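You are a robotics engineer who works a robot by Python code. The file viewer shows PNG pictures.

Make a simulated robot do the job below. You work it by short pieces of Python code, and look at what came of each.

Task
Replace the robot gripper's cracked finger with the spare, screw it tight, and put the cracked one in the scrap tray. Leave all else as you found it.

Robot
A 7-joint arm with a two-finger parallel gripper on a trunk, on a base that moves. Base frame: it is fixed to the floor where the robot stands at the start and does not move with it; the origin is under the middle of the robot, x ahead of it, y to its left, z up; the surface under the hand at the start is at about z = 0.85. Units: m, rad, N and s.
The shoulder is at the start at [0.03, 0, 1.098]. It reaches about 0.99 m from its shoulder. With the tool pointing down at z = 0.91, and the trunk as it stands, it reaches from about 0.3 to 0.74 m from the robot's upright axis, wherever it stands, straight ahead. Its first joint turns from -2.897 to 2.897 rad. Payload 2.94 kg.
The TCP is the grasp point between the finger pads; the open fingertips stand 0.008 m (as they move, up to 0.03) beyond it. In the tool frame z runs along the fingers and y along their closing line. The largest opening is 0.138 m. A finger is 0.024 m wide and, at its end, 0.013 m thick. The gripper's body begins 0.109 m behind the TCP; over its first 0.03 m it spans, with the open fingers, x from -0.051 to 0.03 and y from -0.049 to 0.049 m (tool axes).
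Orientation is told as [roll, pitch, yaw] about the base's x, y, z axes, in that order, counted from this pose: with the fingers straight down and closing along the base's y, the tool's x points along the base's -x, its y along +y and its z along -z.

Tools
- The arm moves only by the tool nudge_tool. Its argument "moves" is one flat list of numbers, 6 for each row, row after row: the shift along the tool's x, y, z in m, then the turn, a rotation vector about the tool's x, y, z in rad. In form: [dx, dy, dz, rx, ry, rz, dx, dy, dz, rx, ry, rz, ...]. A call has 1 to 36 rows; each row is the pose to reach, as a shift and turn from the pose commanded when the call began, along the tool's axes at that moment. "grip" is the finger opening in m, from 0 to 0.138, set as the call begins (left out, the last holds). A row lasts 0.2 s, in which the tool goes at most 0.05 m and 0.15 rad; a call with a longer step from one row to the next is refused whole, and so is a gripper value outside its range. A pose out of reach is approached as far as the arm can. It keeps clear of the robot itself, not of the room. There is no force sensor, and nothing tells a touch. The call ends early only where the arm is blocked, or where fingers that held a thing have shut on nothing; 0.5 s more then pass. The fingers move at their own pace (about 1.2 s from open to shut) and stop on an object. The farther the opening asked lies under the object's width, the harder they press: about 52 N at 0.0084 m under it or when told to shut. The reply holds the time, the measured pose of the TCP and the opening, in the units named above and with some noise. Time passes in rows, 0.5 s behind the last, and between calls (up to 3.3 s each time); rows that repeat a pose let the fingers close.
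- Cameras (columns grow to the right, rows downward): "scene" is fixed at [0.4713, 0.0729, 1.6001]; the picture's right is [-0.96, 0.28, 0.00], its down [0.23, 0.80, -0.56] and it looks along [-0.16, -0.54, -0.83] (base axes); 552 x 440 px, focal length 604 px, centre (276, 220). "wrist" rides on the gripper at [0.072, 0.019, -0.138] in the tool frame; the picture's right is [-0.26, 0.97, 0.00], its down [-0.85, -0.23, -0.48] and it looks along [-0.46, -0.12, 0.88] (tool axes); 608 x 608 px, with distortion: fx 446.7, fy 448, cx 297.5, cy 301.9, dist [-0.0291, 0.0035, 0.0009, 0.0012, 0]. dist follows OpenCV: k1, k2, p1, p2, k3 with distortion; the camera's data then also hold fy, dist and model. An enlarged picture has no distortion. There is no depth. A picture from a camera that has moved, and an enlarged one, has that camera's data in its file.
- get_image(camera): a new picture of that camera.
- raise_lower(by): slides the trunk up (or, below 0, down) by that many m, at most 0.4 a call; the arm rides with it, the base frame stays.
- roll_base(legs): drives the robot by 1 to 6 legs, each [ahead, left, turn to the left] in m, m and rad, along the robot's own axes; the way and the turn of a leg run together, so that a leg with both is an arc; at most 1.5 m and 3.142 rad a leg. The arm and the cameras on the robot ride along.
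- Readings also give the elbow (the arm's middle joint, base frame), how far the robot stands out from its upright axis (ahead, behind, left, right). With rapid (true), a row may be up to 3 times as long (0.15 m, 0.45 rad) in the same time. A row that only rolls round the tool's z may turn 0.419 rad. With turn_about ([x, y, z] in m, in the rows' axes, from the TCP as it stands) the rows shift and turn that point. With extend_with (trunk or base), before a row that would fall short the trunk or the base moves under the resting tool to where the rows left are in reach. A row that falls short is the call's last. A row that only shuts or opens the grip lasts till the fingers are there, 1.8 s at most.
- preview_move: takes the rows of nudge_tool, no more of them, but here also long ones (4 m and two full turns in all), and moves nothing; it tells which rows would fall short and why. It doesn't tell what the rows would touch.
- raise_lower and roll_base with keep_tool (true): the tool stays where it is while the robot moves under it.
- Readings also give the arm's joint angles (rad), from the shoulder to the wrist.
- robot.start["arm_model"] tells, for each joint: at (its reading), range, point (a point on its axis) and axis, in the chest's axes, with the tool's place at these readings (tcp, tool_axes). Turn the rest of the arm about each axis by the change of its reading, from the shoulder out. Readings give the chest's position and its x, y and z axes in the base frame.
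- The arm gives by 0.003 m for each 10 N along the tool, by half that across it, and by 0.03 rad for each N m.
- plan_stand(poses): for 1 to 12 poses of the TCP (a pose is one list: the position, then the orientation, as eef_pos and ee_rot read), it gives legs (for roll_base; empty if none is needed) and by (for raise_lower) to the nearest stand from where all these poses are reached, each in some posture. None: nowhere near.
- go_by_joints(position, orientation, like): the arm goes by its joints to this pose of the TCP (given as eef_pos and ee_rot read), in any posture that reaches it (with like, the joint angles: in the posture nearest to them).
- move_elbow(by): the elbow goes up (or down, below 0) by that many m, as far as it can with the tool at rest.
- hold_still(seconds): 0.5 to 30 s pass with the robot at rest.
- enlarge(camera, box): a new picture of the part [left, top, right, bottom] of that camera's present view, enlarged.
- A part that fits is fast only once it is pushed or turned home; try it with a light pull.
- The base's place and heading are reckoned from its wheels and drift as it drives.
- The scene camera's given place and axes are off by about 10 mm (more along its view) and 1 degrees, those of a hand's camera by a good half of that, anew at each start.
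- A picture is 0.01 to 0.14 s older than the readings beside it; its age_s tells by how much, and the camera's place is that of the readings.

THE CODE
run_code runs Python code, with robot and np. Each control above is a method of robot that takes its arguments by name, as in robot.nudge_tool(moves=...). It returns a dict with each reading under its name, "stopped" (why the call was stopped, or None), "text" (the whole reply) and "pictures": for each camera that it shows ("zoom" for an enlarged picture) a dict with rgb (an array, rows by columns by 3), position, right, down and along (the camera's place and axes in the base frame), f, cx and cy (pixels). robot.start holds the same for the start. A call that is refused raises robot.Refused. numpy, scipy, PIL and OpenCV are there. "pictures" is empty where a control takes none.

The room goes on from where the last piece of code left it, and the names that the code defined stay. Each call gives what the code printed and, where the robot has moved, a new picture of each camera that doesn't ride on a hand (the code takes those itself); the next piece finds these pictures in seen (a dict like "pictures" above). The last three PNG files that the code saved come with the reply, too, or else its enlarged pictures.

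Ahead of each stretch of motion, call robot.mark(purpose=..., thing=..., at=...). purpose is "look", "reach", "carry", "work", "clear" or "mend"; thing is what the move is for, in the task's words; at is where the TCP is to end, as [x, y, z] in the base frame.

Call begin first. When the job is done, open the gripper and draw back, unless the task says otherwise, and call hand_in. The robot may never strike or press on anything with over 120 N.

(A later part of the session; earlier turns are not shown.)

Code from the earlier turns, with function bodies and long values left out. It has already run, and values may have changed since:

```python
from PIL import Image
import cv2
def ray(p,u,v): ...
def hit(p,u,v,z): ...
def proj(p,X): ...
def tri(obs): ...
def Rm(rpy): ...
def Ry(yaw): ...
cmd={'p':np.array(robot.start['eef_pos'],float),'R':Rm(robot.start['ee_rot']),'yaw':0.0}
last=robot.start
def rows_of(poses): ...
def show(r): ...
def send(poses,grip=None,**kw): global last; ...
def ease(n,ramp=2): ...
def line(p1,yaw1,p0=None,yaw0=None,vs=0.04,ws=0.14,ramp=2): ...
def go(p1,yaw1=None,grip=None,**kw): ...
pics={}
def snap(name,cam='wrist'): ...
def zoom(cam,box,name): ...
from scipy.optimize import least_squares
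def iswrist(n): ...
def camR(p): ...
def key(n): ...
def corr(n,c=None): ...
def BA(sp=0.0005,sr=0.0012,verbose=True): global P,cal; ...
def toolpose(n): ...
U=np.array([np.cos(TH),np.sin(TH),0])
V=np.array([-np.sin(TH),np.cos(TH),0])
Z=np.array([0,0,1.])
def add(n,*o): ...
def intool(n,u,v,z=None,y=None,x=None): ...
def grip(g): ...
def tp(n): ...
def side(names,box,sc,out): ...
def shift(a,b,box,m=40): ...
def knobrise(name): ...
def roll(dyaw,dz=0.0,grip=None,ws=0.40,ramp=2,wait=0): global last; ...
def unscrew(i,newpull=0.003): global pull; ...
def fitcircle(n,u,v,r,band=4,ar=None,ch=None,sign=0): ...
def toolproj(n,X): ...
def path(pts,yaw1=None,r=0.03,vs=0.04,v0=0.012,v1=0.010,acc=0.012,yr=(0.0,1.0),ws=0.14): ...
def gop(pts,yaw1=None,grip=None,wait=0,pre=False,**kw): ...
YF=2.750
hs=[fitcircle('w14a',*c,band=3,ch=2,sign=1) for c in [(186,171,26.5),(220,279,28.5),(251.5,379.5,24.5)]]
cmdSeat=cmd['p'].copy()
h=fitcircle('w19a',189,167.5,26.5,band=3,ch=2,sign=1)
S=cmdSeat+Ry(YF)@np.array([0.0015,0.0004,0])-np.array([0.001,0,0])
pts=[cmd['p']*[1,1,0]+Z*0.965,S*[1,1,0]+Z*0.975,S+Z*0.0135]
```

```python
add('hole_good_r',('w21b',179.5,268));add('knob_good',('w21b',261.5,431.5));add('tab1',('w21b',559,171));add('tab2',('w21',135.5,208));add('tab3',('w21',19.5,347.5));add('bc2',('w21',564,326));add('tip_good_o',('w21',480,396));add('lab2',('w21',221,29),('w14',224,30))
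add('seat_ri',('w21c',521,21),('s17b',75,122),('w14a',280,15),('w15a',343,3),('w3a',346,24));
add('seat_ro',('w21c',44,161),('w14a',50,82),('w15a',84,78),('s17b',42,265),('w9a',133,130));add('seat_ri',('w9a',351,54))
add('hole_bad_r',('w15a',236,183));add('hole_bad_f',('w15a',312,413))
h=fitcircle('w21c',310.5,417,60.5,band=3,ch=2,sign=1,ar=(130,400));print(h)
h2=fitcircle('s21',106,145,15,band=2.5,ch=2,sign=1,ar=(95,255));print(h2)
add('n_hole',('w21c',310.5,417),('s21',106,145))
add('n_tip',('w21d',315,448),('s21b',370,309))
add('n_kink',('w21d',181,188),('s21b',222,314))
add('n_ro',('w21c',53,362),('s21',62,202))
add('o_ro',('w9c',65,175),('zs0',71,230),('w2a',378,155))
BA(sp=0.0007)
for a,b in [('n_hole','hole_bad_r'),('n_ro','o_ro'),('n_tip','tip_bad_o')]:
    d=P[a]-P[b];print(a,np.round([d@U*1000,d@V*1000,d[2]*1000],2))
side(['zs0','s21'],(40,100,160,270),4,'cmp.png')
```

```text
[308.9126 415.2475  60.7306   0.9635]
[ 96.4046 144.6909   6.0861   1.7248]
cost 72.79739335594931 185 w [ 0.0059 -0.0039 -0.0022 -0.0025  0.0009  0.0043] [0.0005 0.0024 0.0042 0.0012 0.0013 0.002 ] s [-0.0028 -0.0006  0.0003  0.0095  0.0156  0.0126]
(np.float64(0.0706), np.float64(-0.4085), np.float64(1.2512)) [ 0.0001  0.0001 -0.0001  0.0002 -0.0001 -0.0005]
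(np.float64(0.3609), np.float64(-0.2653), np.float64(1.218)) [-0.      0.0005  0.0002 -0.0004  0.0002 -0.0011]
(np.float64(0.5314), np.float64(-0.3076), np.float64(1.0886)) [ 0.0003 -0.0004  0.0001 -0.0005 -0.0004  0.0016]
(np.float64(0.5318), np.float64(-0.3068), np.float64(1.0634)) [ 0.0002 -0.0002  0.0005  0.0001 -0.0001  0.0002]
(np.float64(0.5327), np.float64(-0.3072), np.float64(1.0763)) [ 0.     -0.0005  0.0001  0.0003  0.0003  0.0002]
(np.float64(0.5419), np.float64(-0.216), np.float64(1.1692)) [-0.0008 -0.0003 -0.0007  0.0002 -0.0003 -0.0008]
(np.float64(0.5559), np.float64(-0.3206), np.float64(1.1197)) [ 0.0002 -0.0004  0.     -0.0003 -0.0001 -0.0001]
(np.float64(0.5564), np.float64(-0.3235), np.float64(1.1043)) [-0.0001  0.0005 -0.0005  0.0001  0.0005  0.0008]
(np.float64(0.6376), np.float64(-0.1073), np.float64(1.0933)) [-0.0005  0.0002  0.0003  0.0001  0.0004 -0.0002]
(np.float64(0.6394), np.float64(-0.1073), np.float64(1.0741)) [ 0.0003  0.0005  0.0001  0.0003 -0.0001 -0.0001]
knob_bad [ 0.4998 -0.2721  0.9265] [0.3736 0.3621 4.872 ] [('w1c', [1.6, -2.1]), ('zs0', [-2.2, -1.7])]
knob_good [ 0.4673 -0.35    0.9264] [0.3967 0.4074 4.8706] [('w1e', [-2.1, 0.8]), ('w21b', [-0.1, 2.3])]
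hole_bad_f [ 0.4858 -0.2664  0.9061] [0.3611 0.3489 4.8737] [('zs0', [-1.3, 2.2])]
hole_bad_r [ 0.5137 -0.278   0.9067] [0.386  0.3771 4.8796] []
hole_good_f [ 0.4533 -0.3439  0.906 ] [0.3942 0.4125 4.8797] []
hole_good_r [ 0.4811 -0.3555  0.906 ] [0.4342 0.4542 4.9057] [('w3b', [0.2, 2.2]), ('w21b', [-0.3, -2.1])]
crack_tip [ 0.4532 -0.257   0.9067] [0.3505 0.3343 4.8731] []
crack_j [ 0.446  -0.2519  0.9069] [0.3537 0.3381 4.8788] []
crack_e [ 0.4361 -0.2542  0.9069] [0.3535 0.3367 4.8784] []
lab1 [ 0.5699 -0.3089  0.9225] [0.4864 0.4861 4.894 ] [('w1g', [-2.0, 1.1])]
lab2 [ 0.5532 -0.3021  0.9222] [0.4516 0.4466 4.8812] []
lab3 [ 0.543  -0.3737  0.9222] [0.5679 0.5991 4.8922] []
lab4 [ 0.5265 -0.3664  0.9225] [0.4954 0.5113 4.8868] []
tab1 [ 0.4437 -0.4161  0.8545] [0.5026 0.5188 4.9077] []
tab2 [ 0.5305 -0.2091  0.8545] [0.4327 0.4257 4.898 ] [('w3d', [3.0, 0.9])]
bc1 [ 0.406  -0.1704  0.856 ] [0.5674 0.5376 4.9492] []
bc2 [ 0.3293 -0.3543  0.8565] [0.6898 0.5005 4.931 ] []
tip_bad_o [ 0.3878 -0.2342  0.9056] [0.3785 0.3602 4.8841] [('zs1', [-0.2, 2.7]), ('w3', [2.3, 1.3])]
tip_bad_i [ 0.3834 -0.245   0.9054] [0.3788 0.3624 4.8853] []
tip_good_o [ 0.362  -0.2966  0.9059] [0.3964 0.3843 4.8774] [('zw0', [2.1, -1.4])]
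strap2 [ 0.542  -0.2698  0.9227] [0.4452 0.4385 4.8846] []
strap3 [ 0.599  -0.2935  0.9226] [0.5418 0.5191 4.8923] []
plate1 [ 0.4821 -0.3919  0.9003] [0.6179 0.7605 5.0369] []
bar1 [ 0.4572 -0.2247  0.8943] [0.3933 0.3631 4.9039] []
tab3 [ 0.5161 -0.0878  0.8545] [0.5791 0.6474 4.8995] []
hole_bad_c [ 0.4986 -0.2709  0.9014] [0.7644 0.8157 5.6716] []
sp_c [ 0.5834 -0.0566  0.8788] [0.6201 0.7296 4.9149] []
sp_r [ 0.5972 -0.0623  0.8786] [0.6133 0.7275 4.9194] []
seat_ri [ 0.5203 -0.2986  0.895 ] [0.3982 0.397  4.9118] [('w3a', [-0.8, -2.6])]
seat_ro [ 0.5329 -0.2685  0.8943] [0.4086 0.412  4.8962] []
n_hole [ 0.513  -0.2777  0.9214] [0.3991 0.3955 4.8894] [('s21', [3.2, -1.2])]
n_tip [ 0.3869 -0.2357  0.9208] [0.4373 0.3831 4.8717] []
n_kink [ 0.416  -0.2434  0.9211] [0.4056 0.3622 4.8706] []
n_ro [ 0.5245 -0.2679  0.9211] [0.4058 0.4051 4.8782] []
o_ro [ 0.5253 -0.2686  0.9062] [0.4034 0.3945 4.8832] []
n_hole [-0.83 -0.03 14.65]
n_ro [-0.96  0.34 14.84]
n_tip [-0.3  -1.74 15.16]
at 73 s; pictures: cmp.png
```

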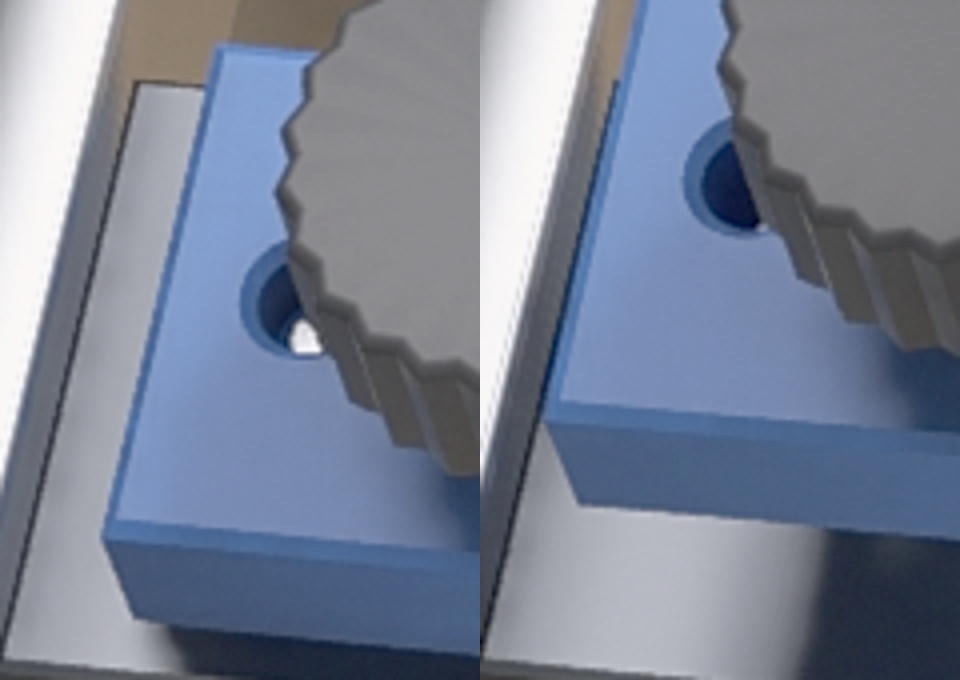

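```python
go(cmd['p']+U*0.00085+V*0.00045-Z*0.006,cmd['yaw']-0.0135,vs=0.003,ramp=1)
zoom('wrist',[195,115,297,217],'w22c');tp('w22c');zoom('scene',[205,270,297,343],'s22b');zoom('scene',[140,295,232,368],'s22');zoom('wrist',[420,30,608,218],'w22b')
def sub(a,b,box,m=25):
    g=lambda n:cv2.GaussianBlur(pics[n]['rgb'].astype(np.float32),(0,0),1)
    A=g(a);B=g(b);T=A[box[1]:box[3],box[0]:box[2]];x0=max(0,box[0]-m);y0=max(0,box[1]-m);S_=B[y0:box[3]+m,x0:box[2]+m]
    r=cv2.matchTemplate(S_,T,cv2.TM_CCOEFF_NORMED);_,mx,_,l=cv2.minMaxLoc(r);x,y=l;dx=dy=0
    if 0<x<r.shape[1]-1:dx=0.5*(r[y,x-1]-r[y,x+1])/(r[y,x-1]-2*r[y,x]+r[y,x+1])
    if 0<y<r.shape[0]-1:dy=0.5*(r[y-1,x]-r[y+1,x])/(r[y-1,x]-2*r[y,x]+r[y+1,x])
    return np.array([x+dx+x0-box[0],y+dy+y0-box[1]]),mx
def track(wc,s,sb):
    a,m1=sub('w21c',wc,(15,135,75,195),60);b,m2=sub('s21',s,(66,128,102,218),40);c,m3=sub('s21b',sb,(340,238,390,342),45)
    print(a,m1,b,m2,c,m3)
    W=corr('w21c');Sx=corr('s21');Sb=corr('s21b')
    def f(x):
        d=x[0]*U+x[1]*V+x[2]*Z
        rot=lambda X:np.cross(Z*x[3],X-P['n_hole'])
        X=P['seat_ro'];Y=(P['n_ro']+P['n_hole'])/2;Tp=P['n_tip']
        return np.r_[proj(W,X-d-rot(X))[0]-proj(W,X)[0]-a,proj(Sx,Y+d+rot(Y))[0]-proj(Sx,Y)[0]-b,proj(Sb,Tp+d+rot(Tp))[0]-proj(Sb,Tp)[0]-c]
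    r=least_squares(f,np.zeros(4),x_scale=1e-3);print('moved',r.x*1000,'res',r.fun);e=r.x+[-0.00085,0.0001,0.0148,0.0135];print('left mm/mrad',e*1000);return e
e=track('w22c','s22','s22b')
Image.fromarray(pics['w22c']['rgb']).save('w22c.png')
```

```text
t 74.5 pos [0.4748, -0.2613, 0.9348] rot [-0.001, -0.002, 2.74] gap 0.028 q [1.375, 1.257, 1.56, 1.669, -1.257, 1.531, -2.454] stopped None
  err mm [ 0.8753 -0.2989  1.2   ] rot err [0.0017 0.0014 0.0035]
w22c tool [ 0.4746 -0.2607  0.934 ] [-0.0021 -0.0021  2.7366] off mm [0.6503 0.284  0.3914] roterr [0.0027 0.0011 0.0001]
[-1.9396 42.2712] 0.9918314218521118 [-4.2092 11.0521] 0.9936728477478027 [-8.1279 16.2641] 0.9913366436958313
moved [ 1.7423  0.2833 -5.2116 -8.1445] res [-0.2195 -0.2499 -0.6416  0.2295 -0.4469  0.047 ]
left mm/mrad [0.8923 0.3833 9.5884 5.3555]
at 75 s; pictures: scene, s22.png, w22b.png, w22c.png
```

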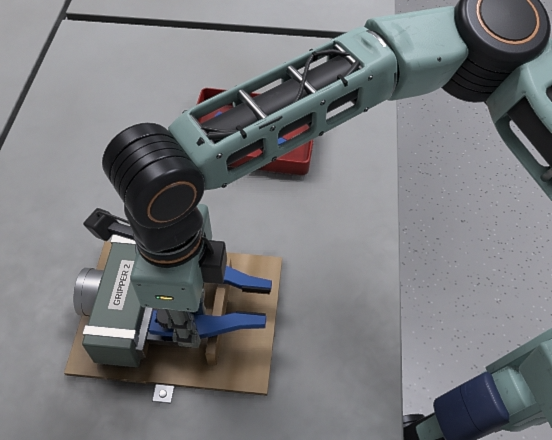

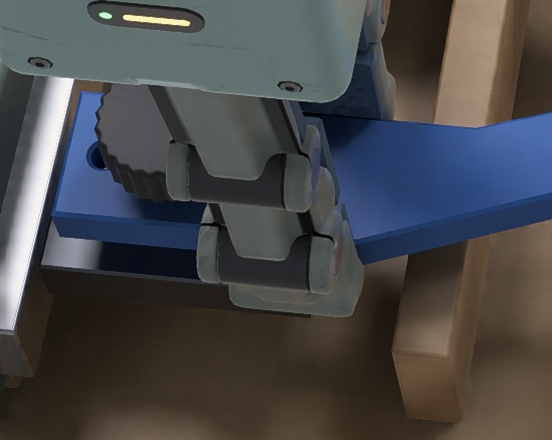

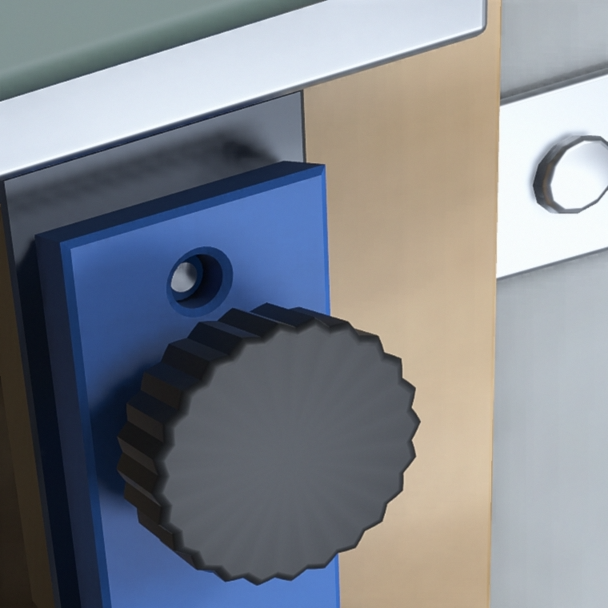

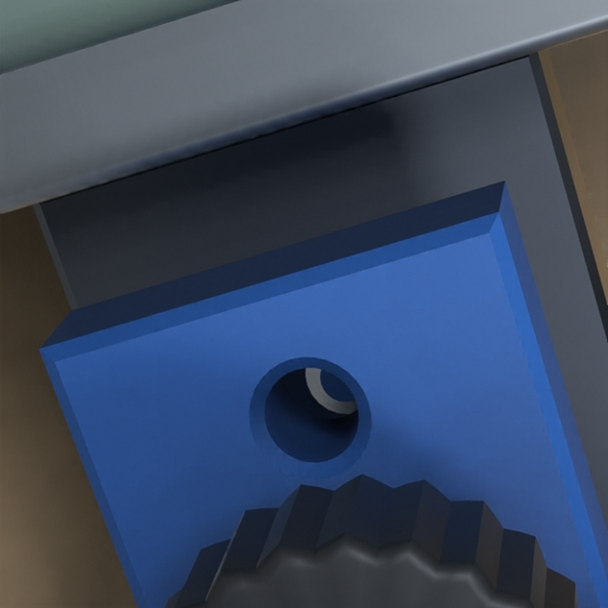

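```python
p0=cmd['p'].copy();y1=cmd['yaw']-0.005;c=-U*0.0008-V*0.0002
ps=[(p0+c*f-Z*d,Ry(cmd['yaw']-0.005*f)) for f,d in [(0.7,0.0007),(1,0.0018),(1,0.0035),(1,0.0055),(1,0.0075),(1,0.0095),(1,0.011)]]
send(ps);cmd['yaw']=y1
zoom('scene',[205,270,297,343],'s23b');zoom('scene',[140,295,232,368],'s23');zoom('wrist',[195,115,297,217],'w23c');tp('w23c')
print(sub('zs0','s23',(66,195,110,256),25),sub('zs1','s23b',(345,305,390,378),25))
```

```text
t 76.1 pos [0.4738, -0.2622, 0.9247] rot [0.001, 0.001, 2.73] gap 0.028 q [1.377, 1.276, 1.557, 1.681, -1.278, 1.525, -2.435] stopped None
  err mm [ 0.6909 -1.3206  2.1   ] rot err [-0.0013 -0.0005 -0.0015]
w23c tool [ 0.4742 -0.2613  0.9244] [ 0.0018 -0.0003  2.7277] off mm [ 1.1015 -0.3986  1.7861] roterr [-0.0015  0.001  -0.0038]
(array([ 1.0026, -1.1941], dtype=float32), 0.9919928908348083) (array([0.9859, 1.3714], dtype=float32), 0.9959649443626404)
at 76 s; pictures: scene, s23b.png, s23.png, w23c.png
```

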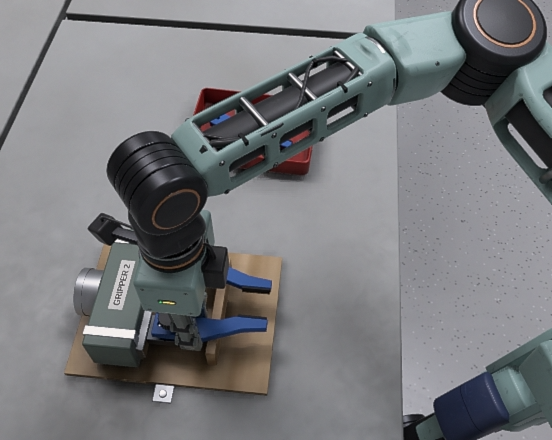

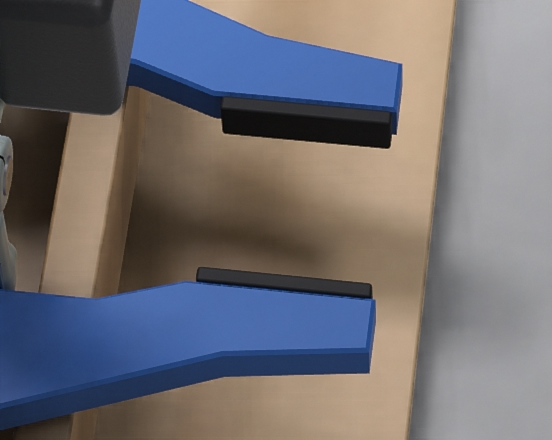

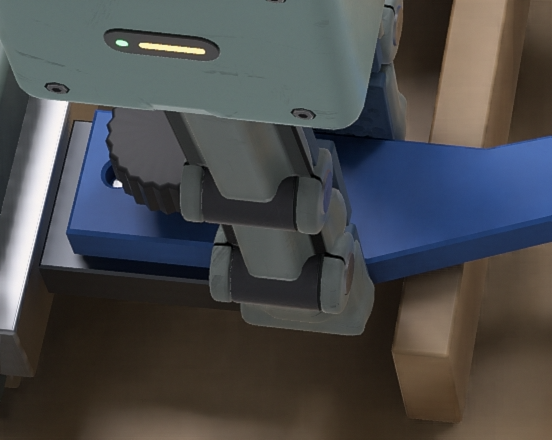

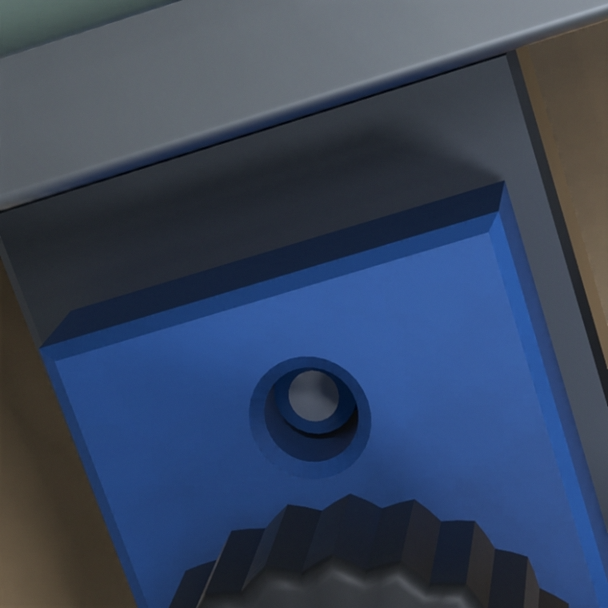

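```python
K=P['knob_bad'].copy()
robot.mark(purpose='reach',thing="thumb screw in the spare finger",at=[float(K[0]),float(K[1]),0.9455])
o=np.array([0.0009,-0.0006,0.0]);tgt=np.array([K[0],K[1],0.9452])-o
gop([cmd['p']+Z*0.014+U*0.003,tgt],grip=0.040,wait=1,r=0.012,v1=0.006,acc=0.006)
zoom('wrist',[200,190,370,360],'w24a');tp('w24a');zoom('scene',[140,295,232,368],'s24');zoom('scene',[205,270,297,343],'s24b')
print('hole',sub('w4a','w24a',(215,135,295,208),40),'tip',sub('zs1','s24b',(345,305,390,378),25))
```

```text
t 78.1 pos [0.5011, -0.2715, 0.9455] rot [-0.001, -0.001, 2.73] gap 0.04 q [1.304, 1.253, 1.552, 1.541, -1.251, 1.562, -2.498] stopped None
  err mm [2.2244 0.048  0.3   ] rot err [ 0.0013  0.0005 -0.0015]
w24a tool [ 0.5015 -0.2709  0.9457] [-0.001  -0.003   2.7267] off mm [2.59   0.6222 0.5345] roterr [ 0.0021  0.0024 -0.0048]
hole (array([19.5196, -3.0158], dtype=float32), 0.982817530632019) tip (array([-0.106 ,  2.3991], dtype=float32), 0.9958539605140686)
at 78 s; pictures: scene, w24a.png, s24.png, s24b.png
```

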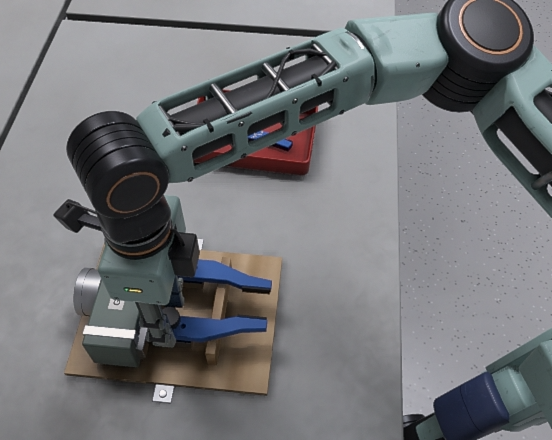

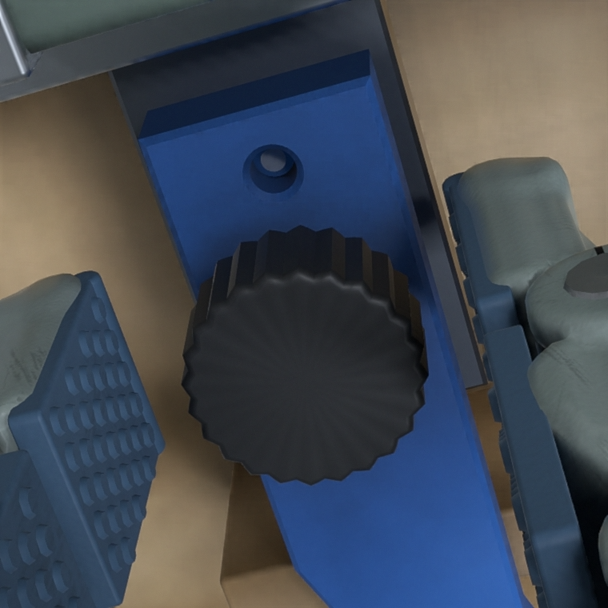

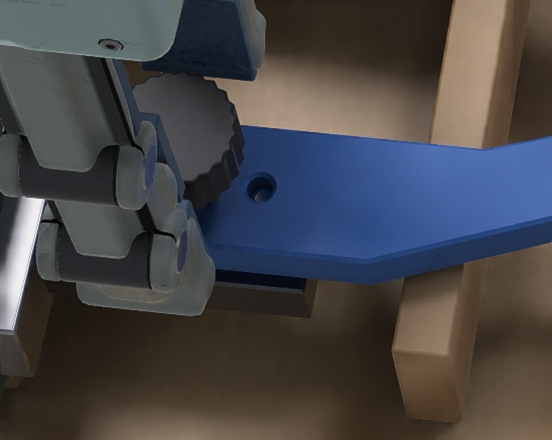

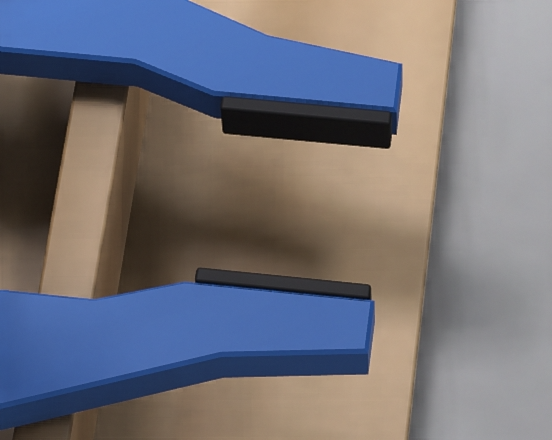

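```python
print(intool('w24a',303,378,z=0.0152),intool('w24a',272.5,173,z=0.039))
send([(cmd['p']+cmd['R']@np.array([-0.0012,0.0009,0]),cmd['R'])])
grip(0.016)
zoom('wrist',[200,190,370,360],'w25a');zoom('scene',[140,295,232,368],'s25')
print('scene knob',sub('s6b','s25',(215,110,250,170),30))
robot.mark(purpose='work',thing="screw the spare finger tight",at=[float(K[0]),float(K[1]),0.943])
roll(-2*np.pi,-0.0022)
zoom('wrist',[200,190,370,360],'wt1');tp('wt1');zoom('scene',[140,295,232,368],'st1')
print('hole',sub('w25a','wt1',(215,125,305,205),30),'knob',sub('w25a','wt1',(200,230,370,320)),'scene knob',sub('s6b','st1',(215,110,250,170),30))
Image.fromarray(pics['w25a']['rgb']).save('w25a.png')
```

```text
[-0.0018  0.0006  0.0152] [0.0134 0.0007 0.039 ]
t 78.6 pos [0.5, -0.2724, 0.9456] rot [0.001, 0.001, 2.73] gap 0.04 q [1.312, 1.251, 1.553, 1.552, -1.251, 1.559, -2.496] stopped None
  err mm [ 2.5837 -0.5051  0.4   ] rot err [-0.0013 -0.0005 -0.0015]
t 79.6 pos [0.5004, -0.2719, 0.9455] rot [0.001, 0.001, 2.732] gap 0.0259 q [1.312, 1.251, 1.553, 1.552, -1.251, 1.559, -2.496] stopped None
  err mm [ 2.9837 -0.0051  0.3   ] rot err [-0.0013 -0.0005  0.0005]
scene knob (array([-2.3358, -6.9265], dtype=float32), 0.6556426882743835)
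t 83.7 pos [0.4979, -0.2714, 0.9441] rot [-0.005, 0.002, 2.728] gap 0.0259 q [0.525, 0.592, -0.003, 1.553, 0.009, 0.997, 3.025] stopped None
  err mm [0.4837 0.4949 1.1   ] rot err [ 0.0038 -0.0038 -0.0035]
wt1 tool [ 0.4979 -0.2722  0.9437] [-0.0052  0.0003  2.7236] off mm [ 0.4408 -0.3098  0.6798] roterr [ 0.0046 -0.0023 -0.0079]
hole (array([0.0676, 3.3539], dtype=float32), 0.9950029253959656) knob (array([-0.0383,  0.566 ], dtype=float32), 0.961723804473877) scene knob (array([-1.4272, -4.1991], dtype=float32), 0.8222282528877258)
at 84 s; pictures: scene, wt1.png, st1.png, w25a.png
```

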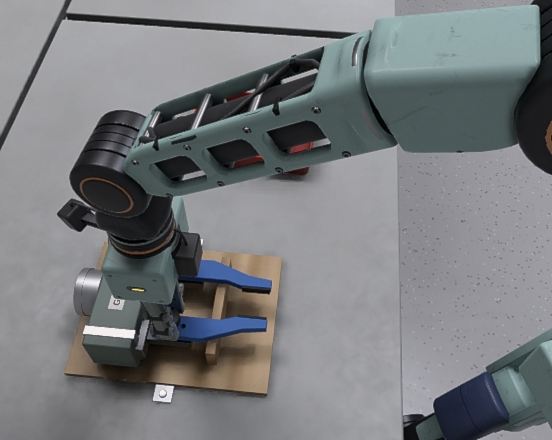

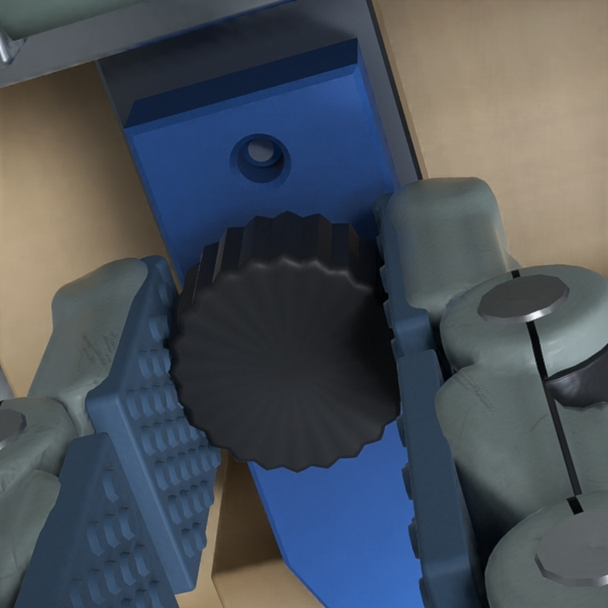

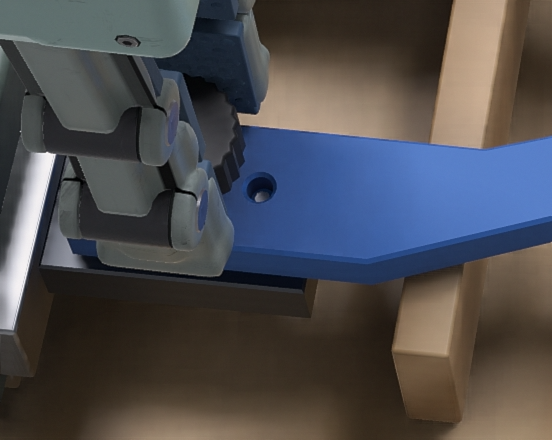

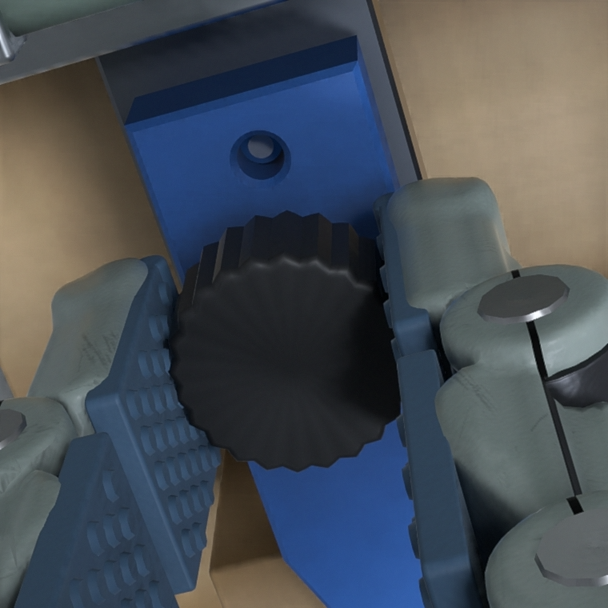

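```python
roll(2*np.pi,0.0010,grip=0.036,wait=1)
zoom('wrist',[200,190,370,360],'wb1');tp('wb1');zoom('scene',[140,295,232,368],'sb1')
print('hole',sub('w25a','wb1',(215,125,305,205),30),'knob',sub('w25a','wb1',(215,225,355,300)),'scene knob',sub('s6b','sb1',(215,110,250,170),30))
```

```text
t 88.3 pos [0.4996, -0.2718, 0.9449] rot [-0.002, -0.003, 2.737] gap 0.0361 q [1.257, 0.979, 1.232, 1.546, -0.942, 1.307, -2.635] stopped None
  err mm [2.1837 0.0949 0.9   ] rot err [0.003  0.002  0.0055]
wb1 tool [ 0.498  -0.2733  0.9442] [-0.0006 -0.005   2.7309] off mm [ 0.5776 -1.4092  0.1748] roterr [ 0.0026  0.0044 -0.0006]
hole (array([-4.9353,  4.1585], dtype=float32), 0.9935545921325684) knob (array([-5.2009,  2.2491], dtype=float32), 0.9380496144294739) scene knob (array([-1.6138, -2.8471], dtype=float32), 0.5022182464599609)
at 88 s; pictures: scene, wb1.png, sb1.png
```

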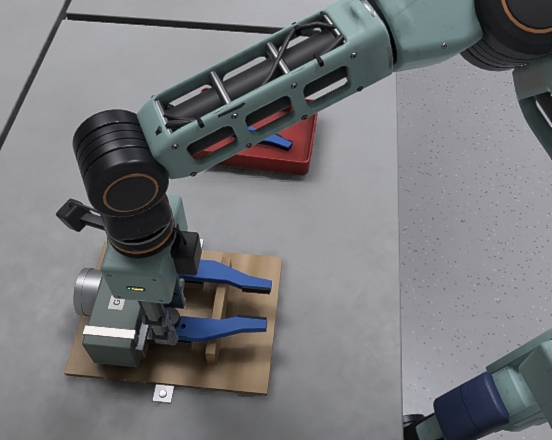

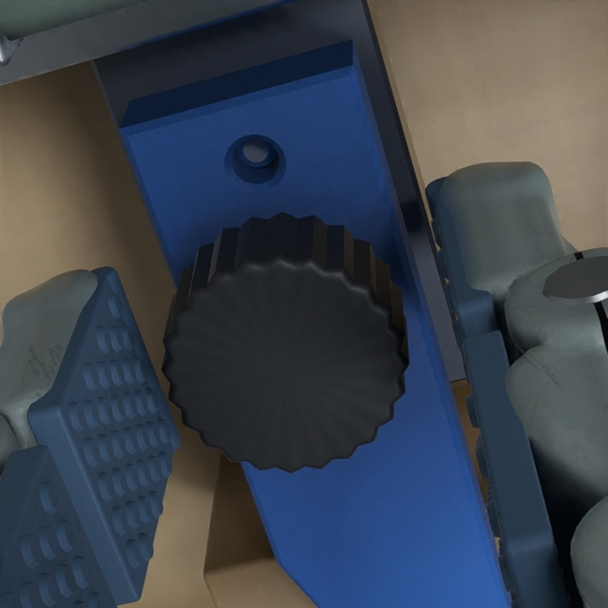

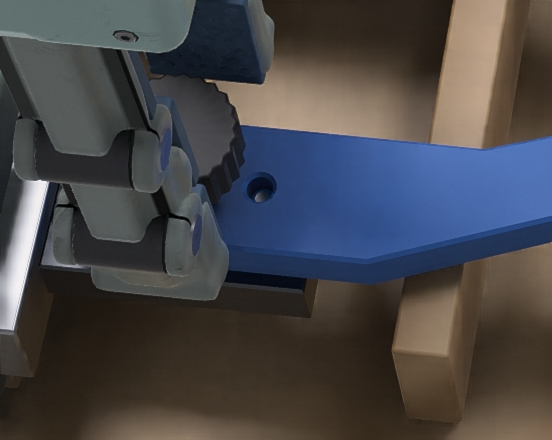

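```python
def chk(i):
    zoom('wrist',[200,190,370,360],f'wt{i}');zoom('scene',[140,295,232,368],f'st{i}')
    print('hole',sub('w25a',f'wt{i}',(215,125,305,205),30),'knob',sub('w25a',f'wt{i}',(200,230,370,320)),'scene knob',sub('s6b',f'st{i}',(215,110,250,170),30))
roll(-2*np.pi,-0.002,grip=0.016,wait=1);chk(2)
roll(2*np.pi,0.001,grip=0.036,wait=1)
roll(-2*np.pi,-0.002,grip=0.016,wait=1);chk(3)
```

```text
t 92.9 pos [0.4986, -0.2717, 0.9432] rot [0.002, 0.001, 2.727] gap 0.026 q [0.442, 0.593, -0.119, 1.553, 0.079, 0.998, 2.974] stopped None
  err mm [1.1837 0.1949 1.2   ] rot err [-0.0022 -0.0001 -0.0045]
hole (array([-0.4679,  6.7904], dtype=float32), 0.9914202690124512) knob (array([1.7405, 0.3429], dtype=float32), 0.9522704482078552) scene knob (array([-0.8151, -3.3373], dtype=float32), 0.8235726356506348)
t 97.3 pos [0.4987, -0.2723, 0.9439] rot [0.0, 0.001, 2.733] gap 0.0361 q [1.241, 0.948, 1.189, 1.55, -0.908, 1.276, -2.651] stopped None
  err mm [ 1.2837 -0.4051  0.9   ] rot err [-0.0004 -0.0009  0.0015]
t 102.0 pos [0.4994, -0.2728, 0.9428] rot [0.0, 0.001, 2.726] gap 0.0261 q [0.426, 0.599, -0.141, 1.553, 0.094, 0.995, 2.964] stopped None
  err mm [ 1.9837 -0.9051  1.8   ] rot err [-0.0004 -0.0009 -0.0055]
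hole (array([-0.9482, 11.4476], dtype=float32), 0.9776216149330139) knob (array([1.8729, 2.8526], dtype=float32), 0.9411373138427734) scene knob (array([-0.1165, -1.0294], dtype=float32), 0.9600009918212891)
at 102 s; pictures: scene, st2.png, wt3.png, st3.png
```

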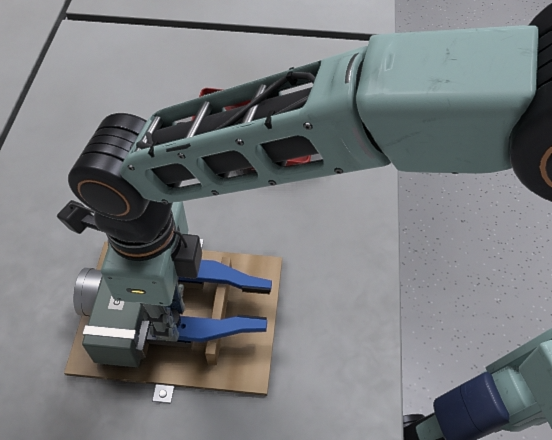

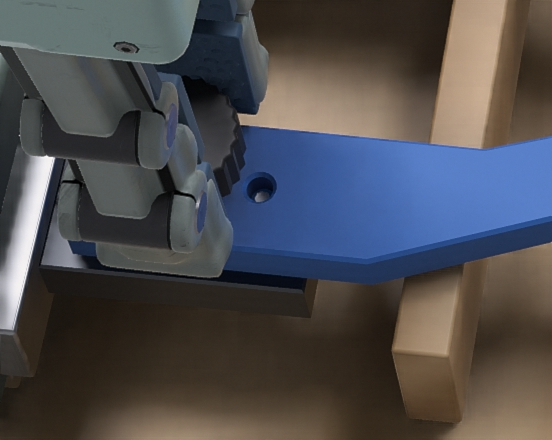

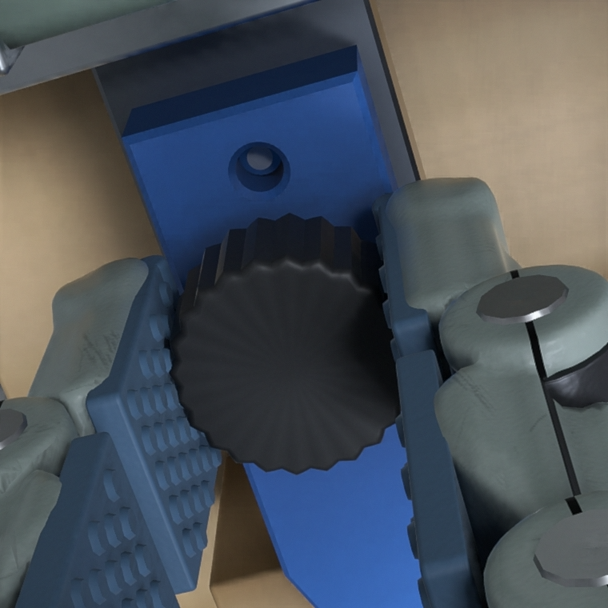

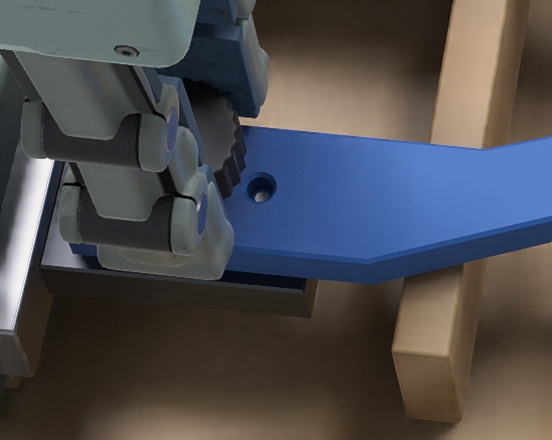

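```python
roll(2*np.pi+0.2618,0.001,grip=0.036,wait=1)
grip(0.016)
zoom('wrist',[200,190,370,360],'wg4')
robot.mark(purpose='work',thing="screw the spare finger tight",at=[float(K[0]),float(K[1]),0.9415])
roll(-5.236,-0.0017,ramp=2);chk(4)
print('slip',sub('wg4','wt4',(200,230,370,320)))
side(['wg4','wt4'],(160,190,420,490),2,'cmp.png');print(last['text'])
```

```text
t 106.6 pos [0.499, -0.273, 0.9414] rot [0.0, 0.004, 2.995] gap 0.0361 q [1.248, 0.962, 1.206, 1.552, -0.927, 1.285, -2.904] stopped None
  err mm [ 1.5837 -1.1051 -0.6   ] rot err [-0.0006 -0.004   0.0017]
t 107.8 pos [0.4996, -0.2711, 0.9417] rot [-0.002, 0.004, 2.995] gap 0.0253 q [1.248, 0.962, 1.206, 1.552, -0.923, 1.283, -2.904] stopped None
  err mm [ 2.1837  0.7949 -0.3   ] rot err [ 0.0014 -0.0043  0.0017]
t 111.4 pos [0.4988, -0.2721, 0.9408] rot [0.001, 0.0, -2.251] gap 0.0253 q [0.614, 0.6, 0.124, 1.552, -0.084, 0.993, 1.785] stopped None
  err mm [ 1.3837 -0.2051  0.5   ] rot err [-0.0006 -0.0008 -0.0083]
hole (array([-30.    , -13.9731]), 0.21007698774337769) knob (array([ 3.1796, 14.2972], dtype=float32), 0.4779995381832123) scene knob (array([ 8.246, -8.273], dtype=float32), 0.2860241234302521)
slip (array([8.9092, 9.2434], dtype=float32), 0.5597519874572754)
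clock: 111.4
eef_pos: [0.4988, -0.2721, 0.9408]
ee_rot: [0.001, 0.0, -2.251]
finger_gap: 0.0253
joint angles: [0.614, 0.6, 0.124, 1.552, -0.084, 0.993, 1.785]
elbow: [0.2219, -0.1326, 1.3745]
joints allow a turn about the tool's z of: [1.92, -5.411]
trunk travel left (down, up): [-0.318, 0.136]
robot x, y, heading: [-0.0016, -0.0015, -0.003]
stands out: [0.583, 0.283, 0.283, 0.326]
chest position: [0.0006, -0.0005, 1.0977]
chest axes: [[1.0, 0.0, -0.0001], [0.0, 1.0, 0.0], [0.0001, 0.0, 1.0]]
at 111 s; pictures: scene, wt4.png, st4.png, cmp.png
```

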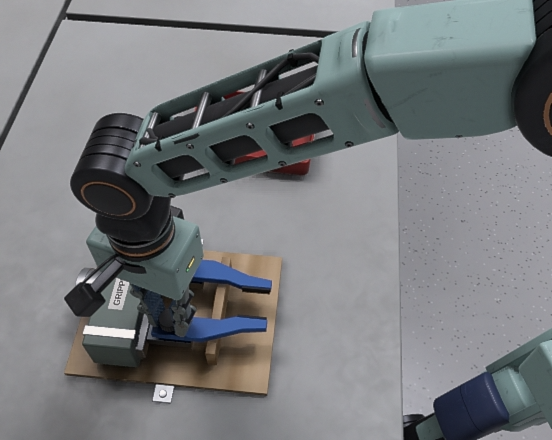

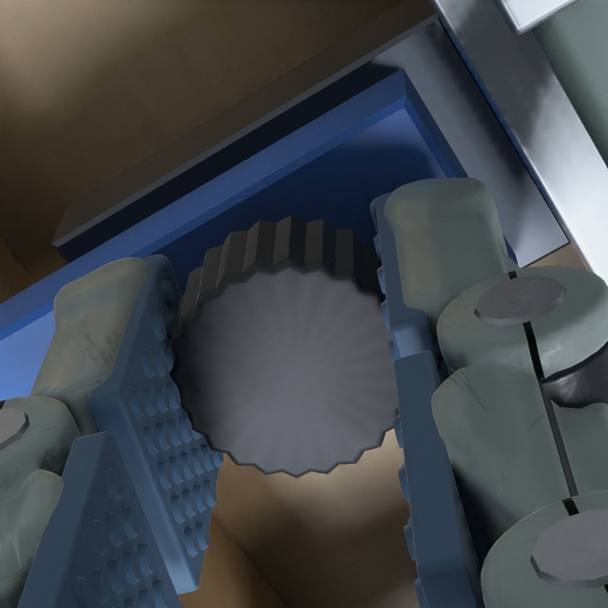

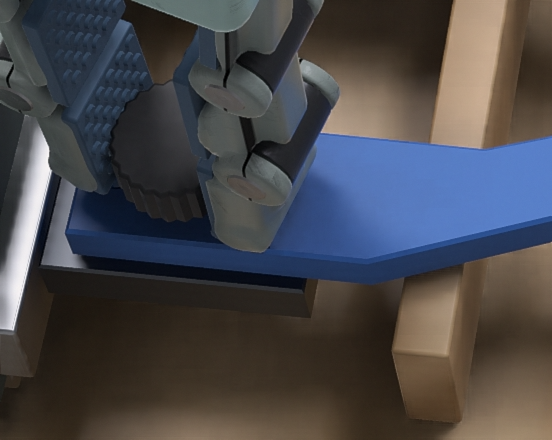

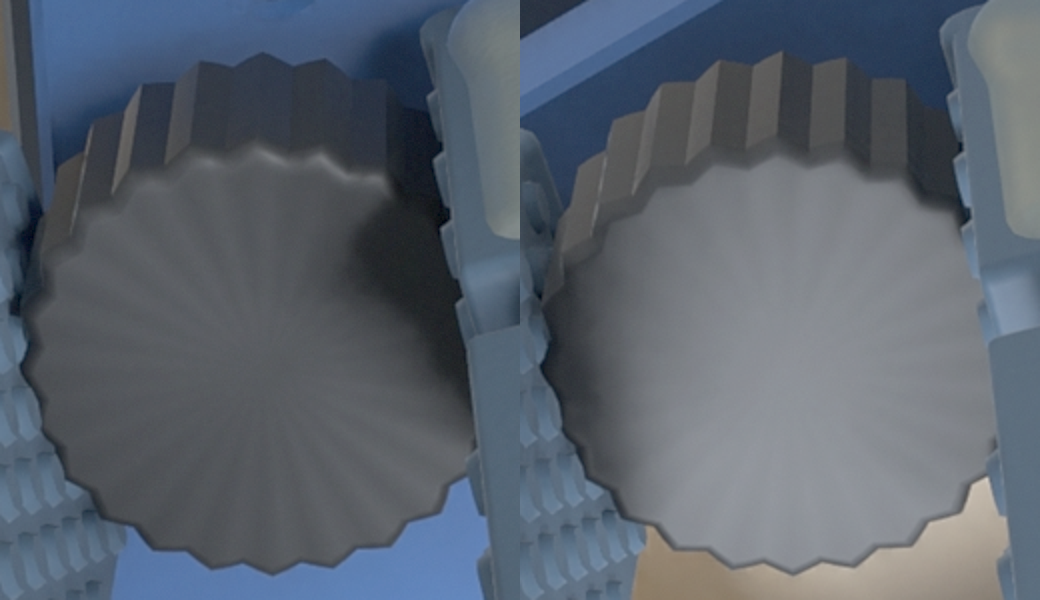

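```python
roll(-0.916,-0.0002,ws=0.2,ramp=1)
zoom('wrist',[200,190,370,360],'wt5');tp('wt5');zoom('scene',[140,295,232,368],'st5')
side(['wt4','wt5'],(160,190,420,490),2,'cmp.png');side(['zs0','st5'],(90,60,290,250),3,'cmp2.png')
```

```text
t 112.9 pos [0.4996, -0.2719, 0.9403] rot [0.0, 0.001, 3.118] gap 0.0253 q [0.473, 0.597, -0.073, 1.555, 0.051, 0.99, 2.602] stopped None
  err mm [ 2.1837 -0.0051  0.2   ] rot err [-0.     -0.001  -0.0065]
wt5 tool [ 0.5008 -0.271   0.9407] [0.0004 0.0007 3.1152] off mm [3.4084 0.9223 0.6432] roterr [-0.0005 -0.0007 -0.0092]
at 113 s; pictures: scene, st5.png, cmp.png, cmp2.png
```

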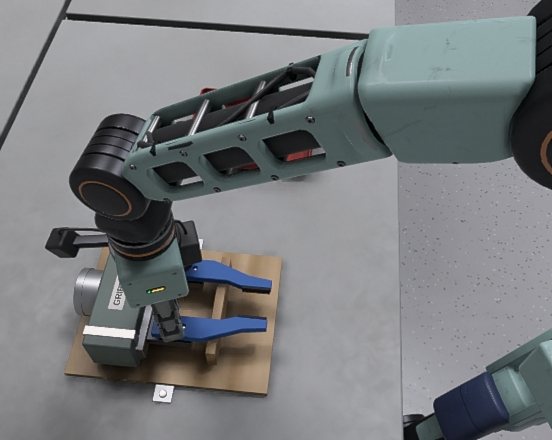

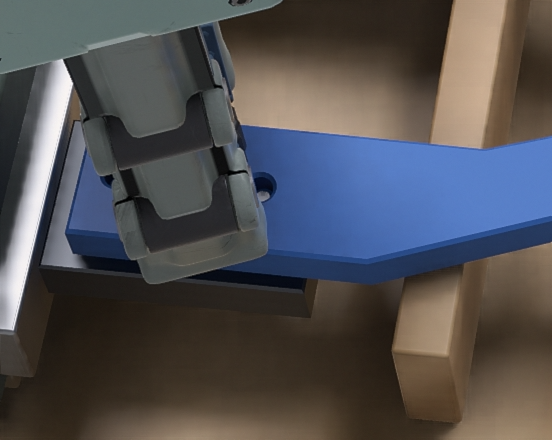

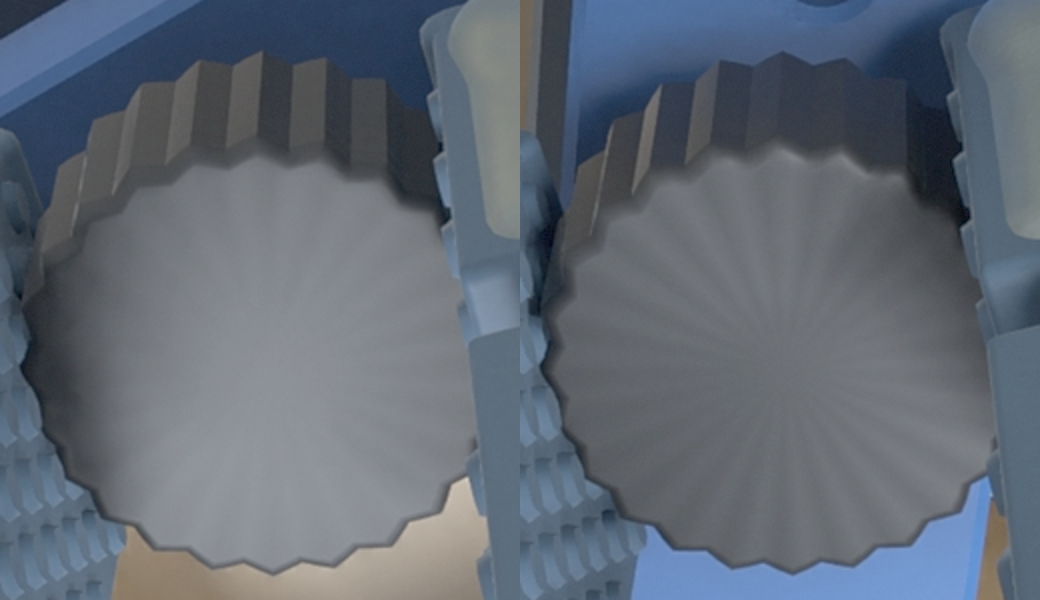

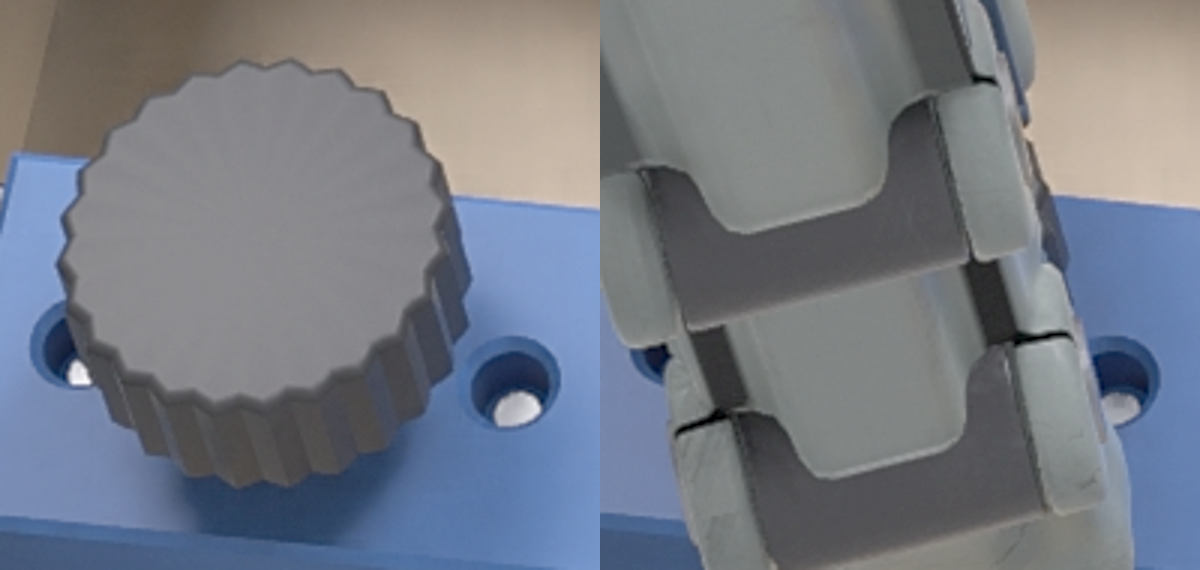

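```python
roll(-0.393,-0.0001,ws=0.13,ramp=1)
zoom('wrist',[200,190,370,360],'wt6');tp('wt6');zoom('scene',[140,295,232,368],'st6')
side(['wt5','wt6'],(160,190,420,490),2,'cmp.png');side(['zs0','st6'],(90,60,290,250),3,'cmp2.png');print(last['text'])
```

```text
t 114.1 pos [0.4997, -0.2716, 0.9403] rot [-0.001, 0.002, 2.74] gap 0.0253 q [0.405, 0.602, -0.171, 1.555, 0.115, 0.993, 2.936] stopped None
  err mm [2.2837 0.2949 0.3   ] rot err [ 0.0001 -0.0022  0.0085]
wt6 tool [ 0.4995 -0.2723  0.9407] [0.0011 0.0012 2.7356] off mm [ 2.0484 -0.4437  0.6937] roterr [-0.0015 -0.0007  0.0042]
clock: 114.1
eef_pos: [0.4997, -0.2716, 0.9403]
ee_rot: [-0.001, 0.002, 2.74]
finger_gap: 0.0253
joint angles: [0.405, 0.602, -0.171, 1.555, 0.115, 0.993, 2.936]
elbow: [0.2393, -0.0946, 1.3747]
joints allow a turn about the tool's z of: [0.698, -6.283]
trunk travel left (down, up): [-0.318, 0.136]
robot x, y, heading: [-0.0016, -0.0015, -0.003]
stands out: [0.582, 0.283, 0.283, 0.34]
chest position: [0.0004, -0.0004, 1.0979]
chest axes: [[1.0, 0.0, 0.0001], [0.0, 1.0, -0.0002], [-0.0001, 0.0002, 1.0]]
at 114 s; pictures: scene, st6.png, cmp.png, cmp2.png
```

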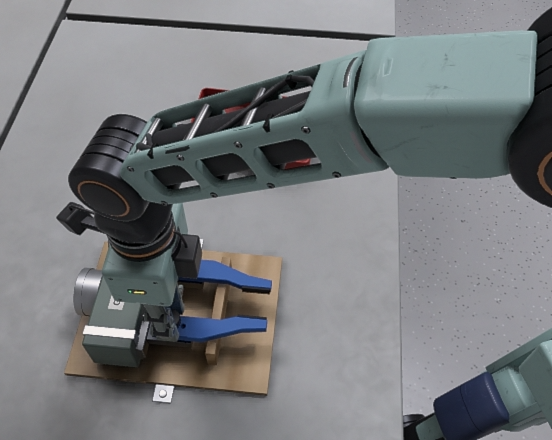

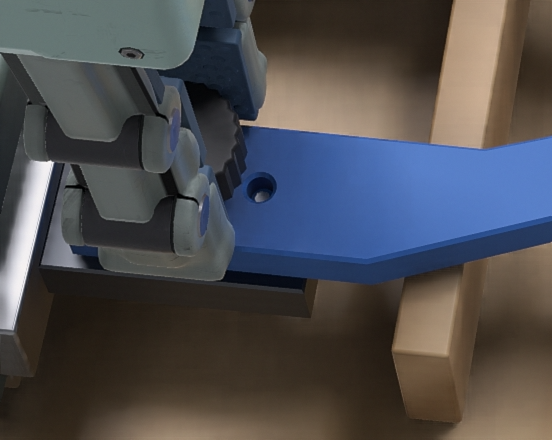

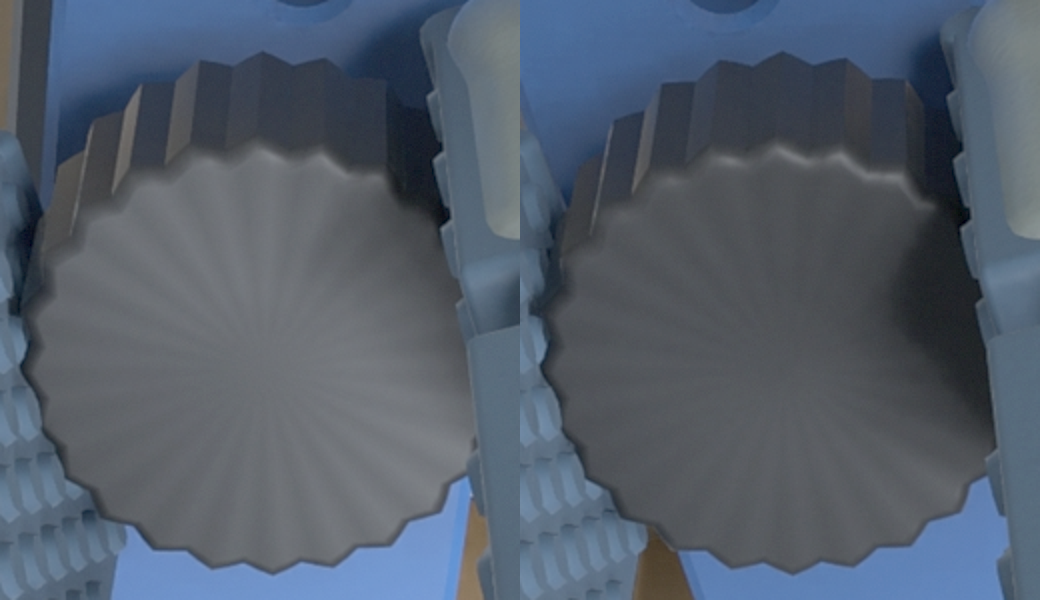

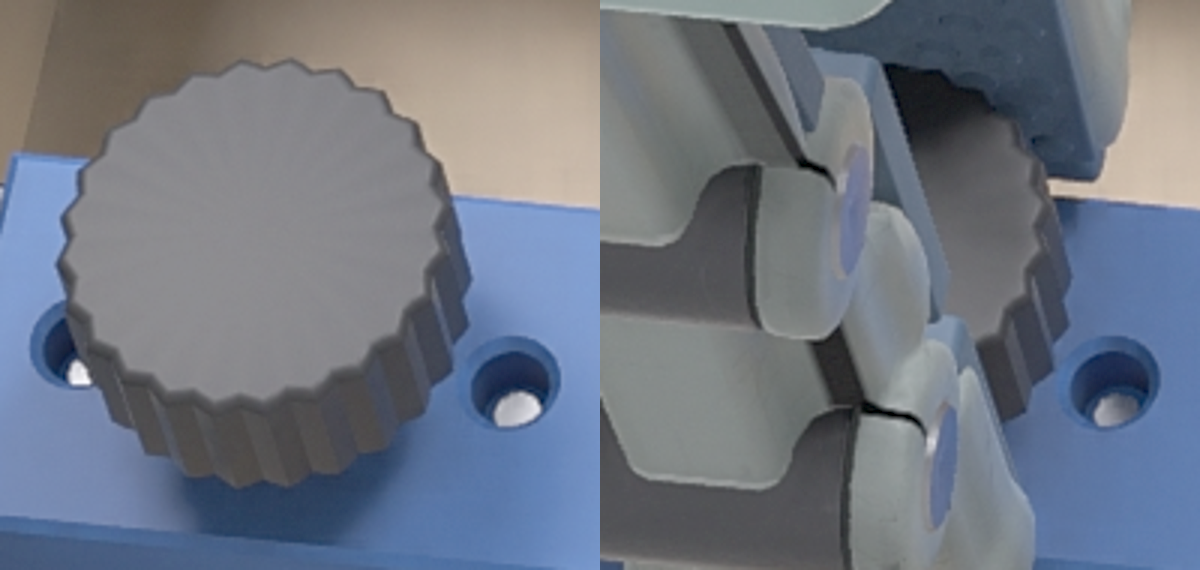

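```python
roll(-0.13,0.0,ws=0.05,ramp=1)
zoom('wrist',[200,190,370,360],'wt7');tp('wt7');zoom('scene',[140,295,232,368],'st7')
side(['wt6','wt7'],(160,190,420,490),2,'cmp.png');side(['st6','st7'],(90,60,290,250),3,'cmp2.png');print(last['text'])
```

```text
t 115.1 pos [0.4997, -0.2715, 0.9403] rot [0.0, 0.003, 2.613] gap 0.0253 q [0.279, 0.621, -0.353, 1.555, 0.241, 1.005, 2.971] stopped None
  err mm [2.2837 0.3949 0.3   ] rot err [-0.0015 -0.0026  0.0115]
wt7 tool [ 0.4992 -0.2717  0.9411] [0.0001 0.0027 2.609 ] off mm [1.7657 0.1744 1.1038] roterr [-0.0015 -0.0022  0.0075]
clock: 115.1
eef_pos: [0.4997, -0.2715, 0.9403]
ee_rot: [0.0, 0.003, 2.613]
finger_gap: 0.0253
joint angles: [0.279, 0.621, -0.353, 1.555, 0.241, 1.005, 2.971]
elbow: [0.2564, -0.0755, 1.3727]
joints allow a turn about the tool's z of: [0.524, -6.283]
trunk travel left (down, up): [-0.318, 0.136]
robot x, y, heading: [-0.0016, -0.0015, -0.003]
stands out: [0.574, 0.283, 0.283, 0.348]
chest position: [-0.0003, -0.0003, 1.0981]
chest axes: [[1.0, 0.0, 0.0], [0.0, 1.0, -0.0006], [0.0, 0.0006, 1.0]]
at 115 s; pictures: scene, st7.png, cmp.png, cmp2.png
```

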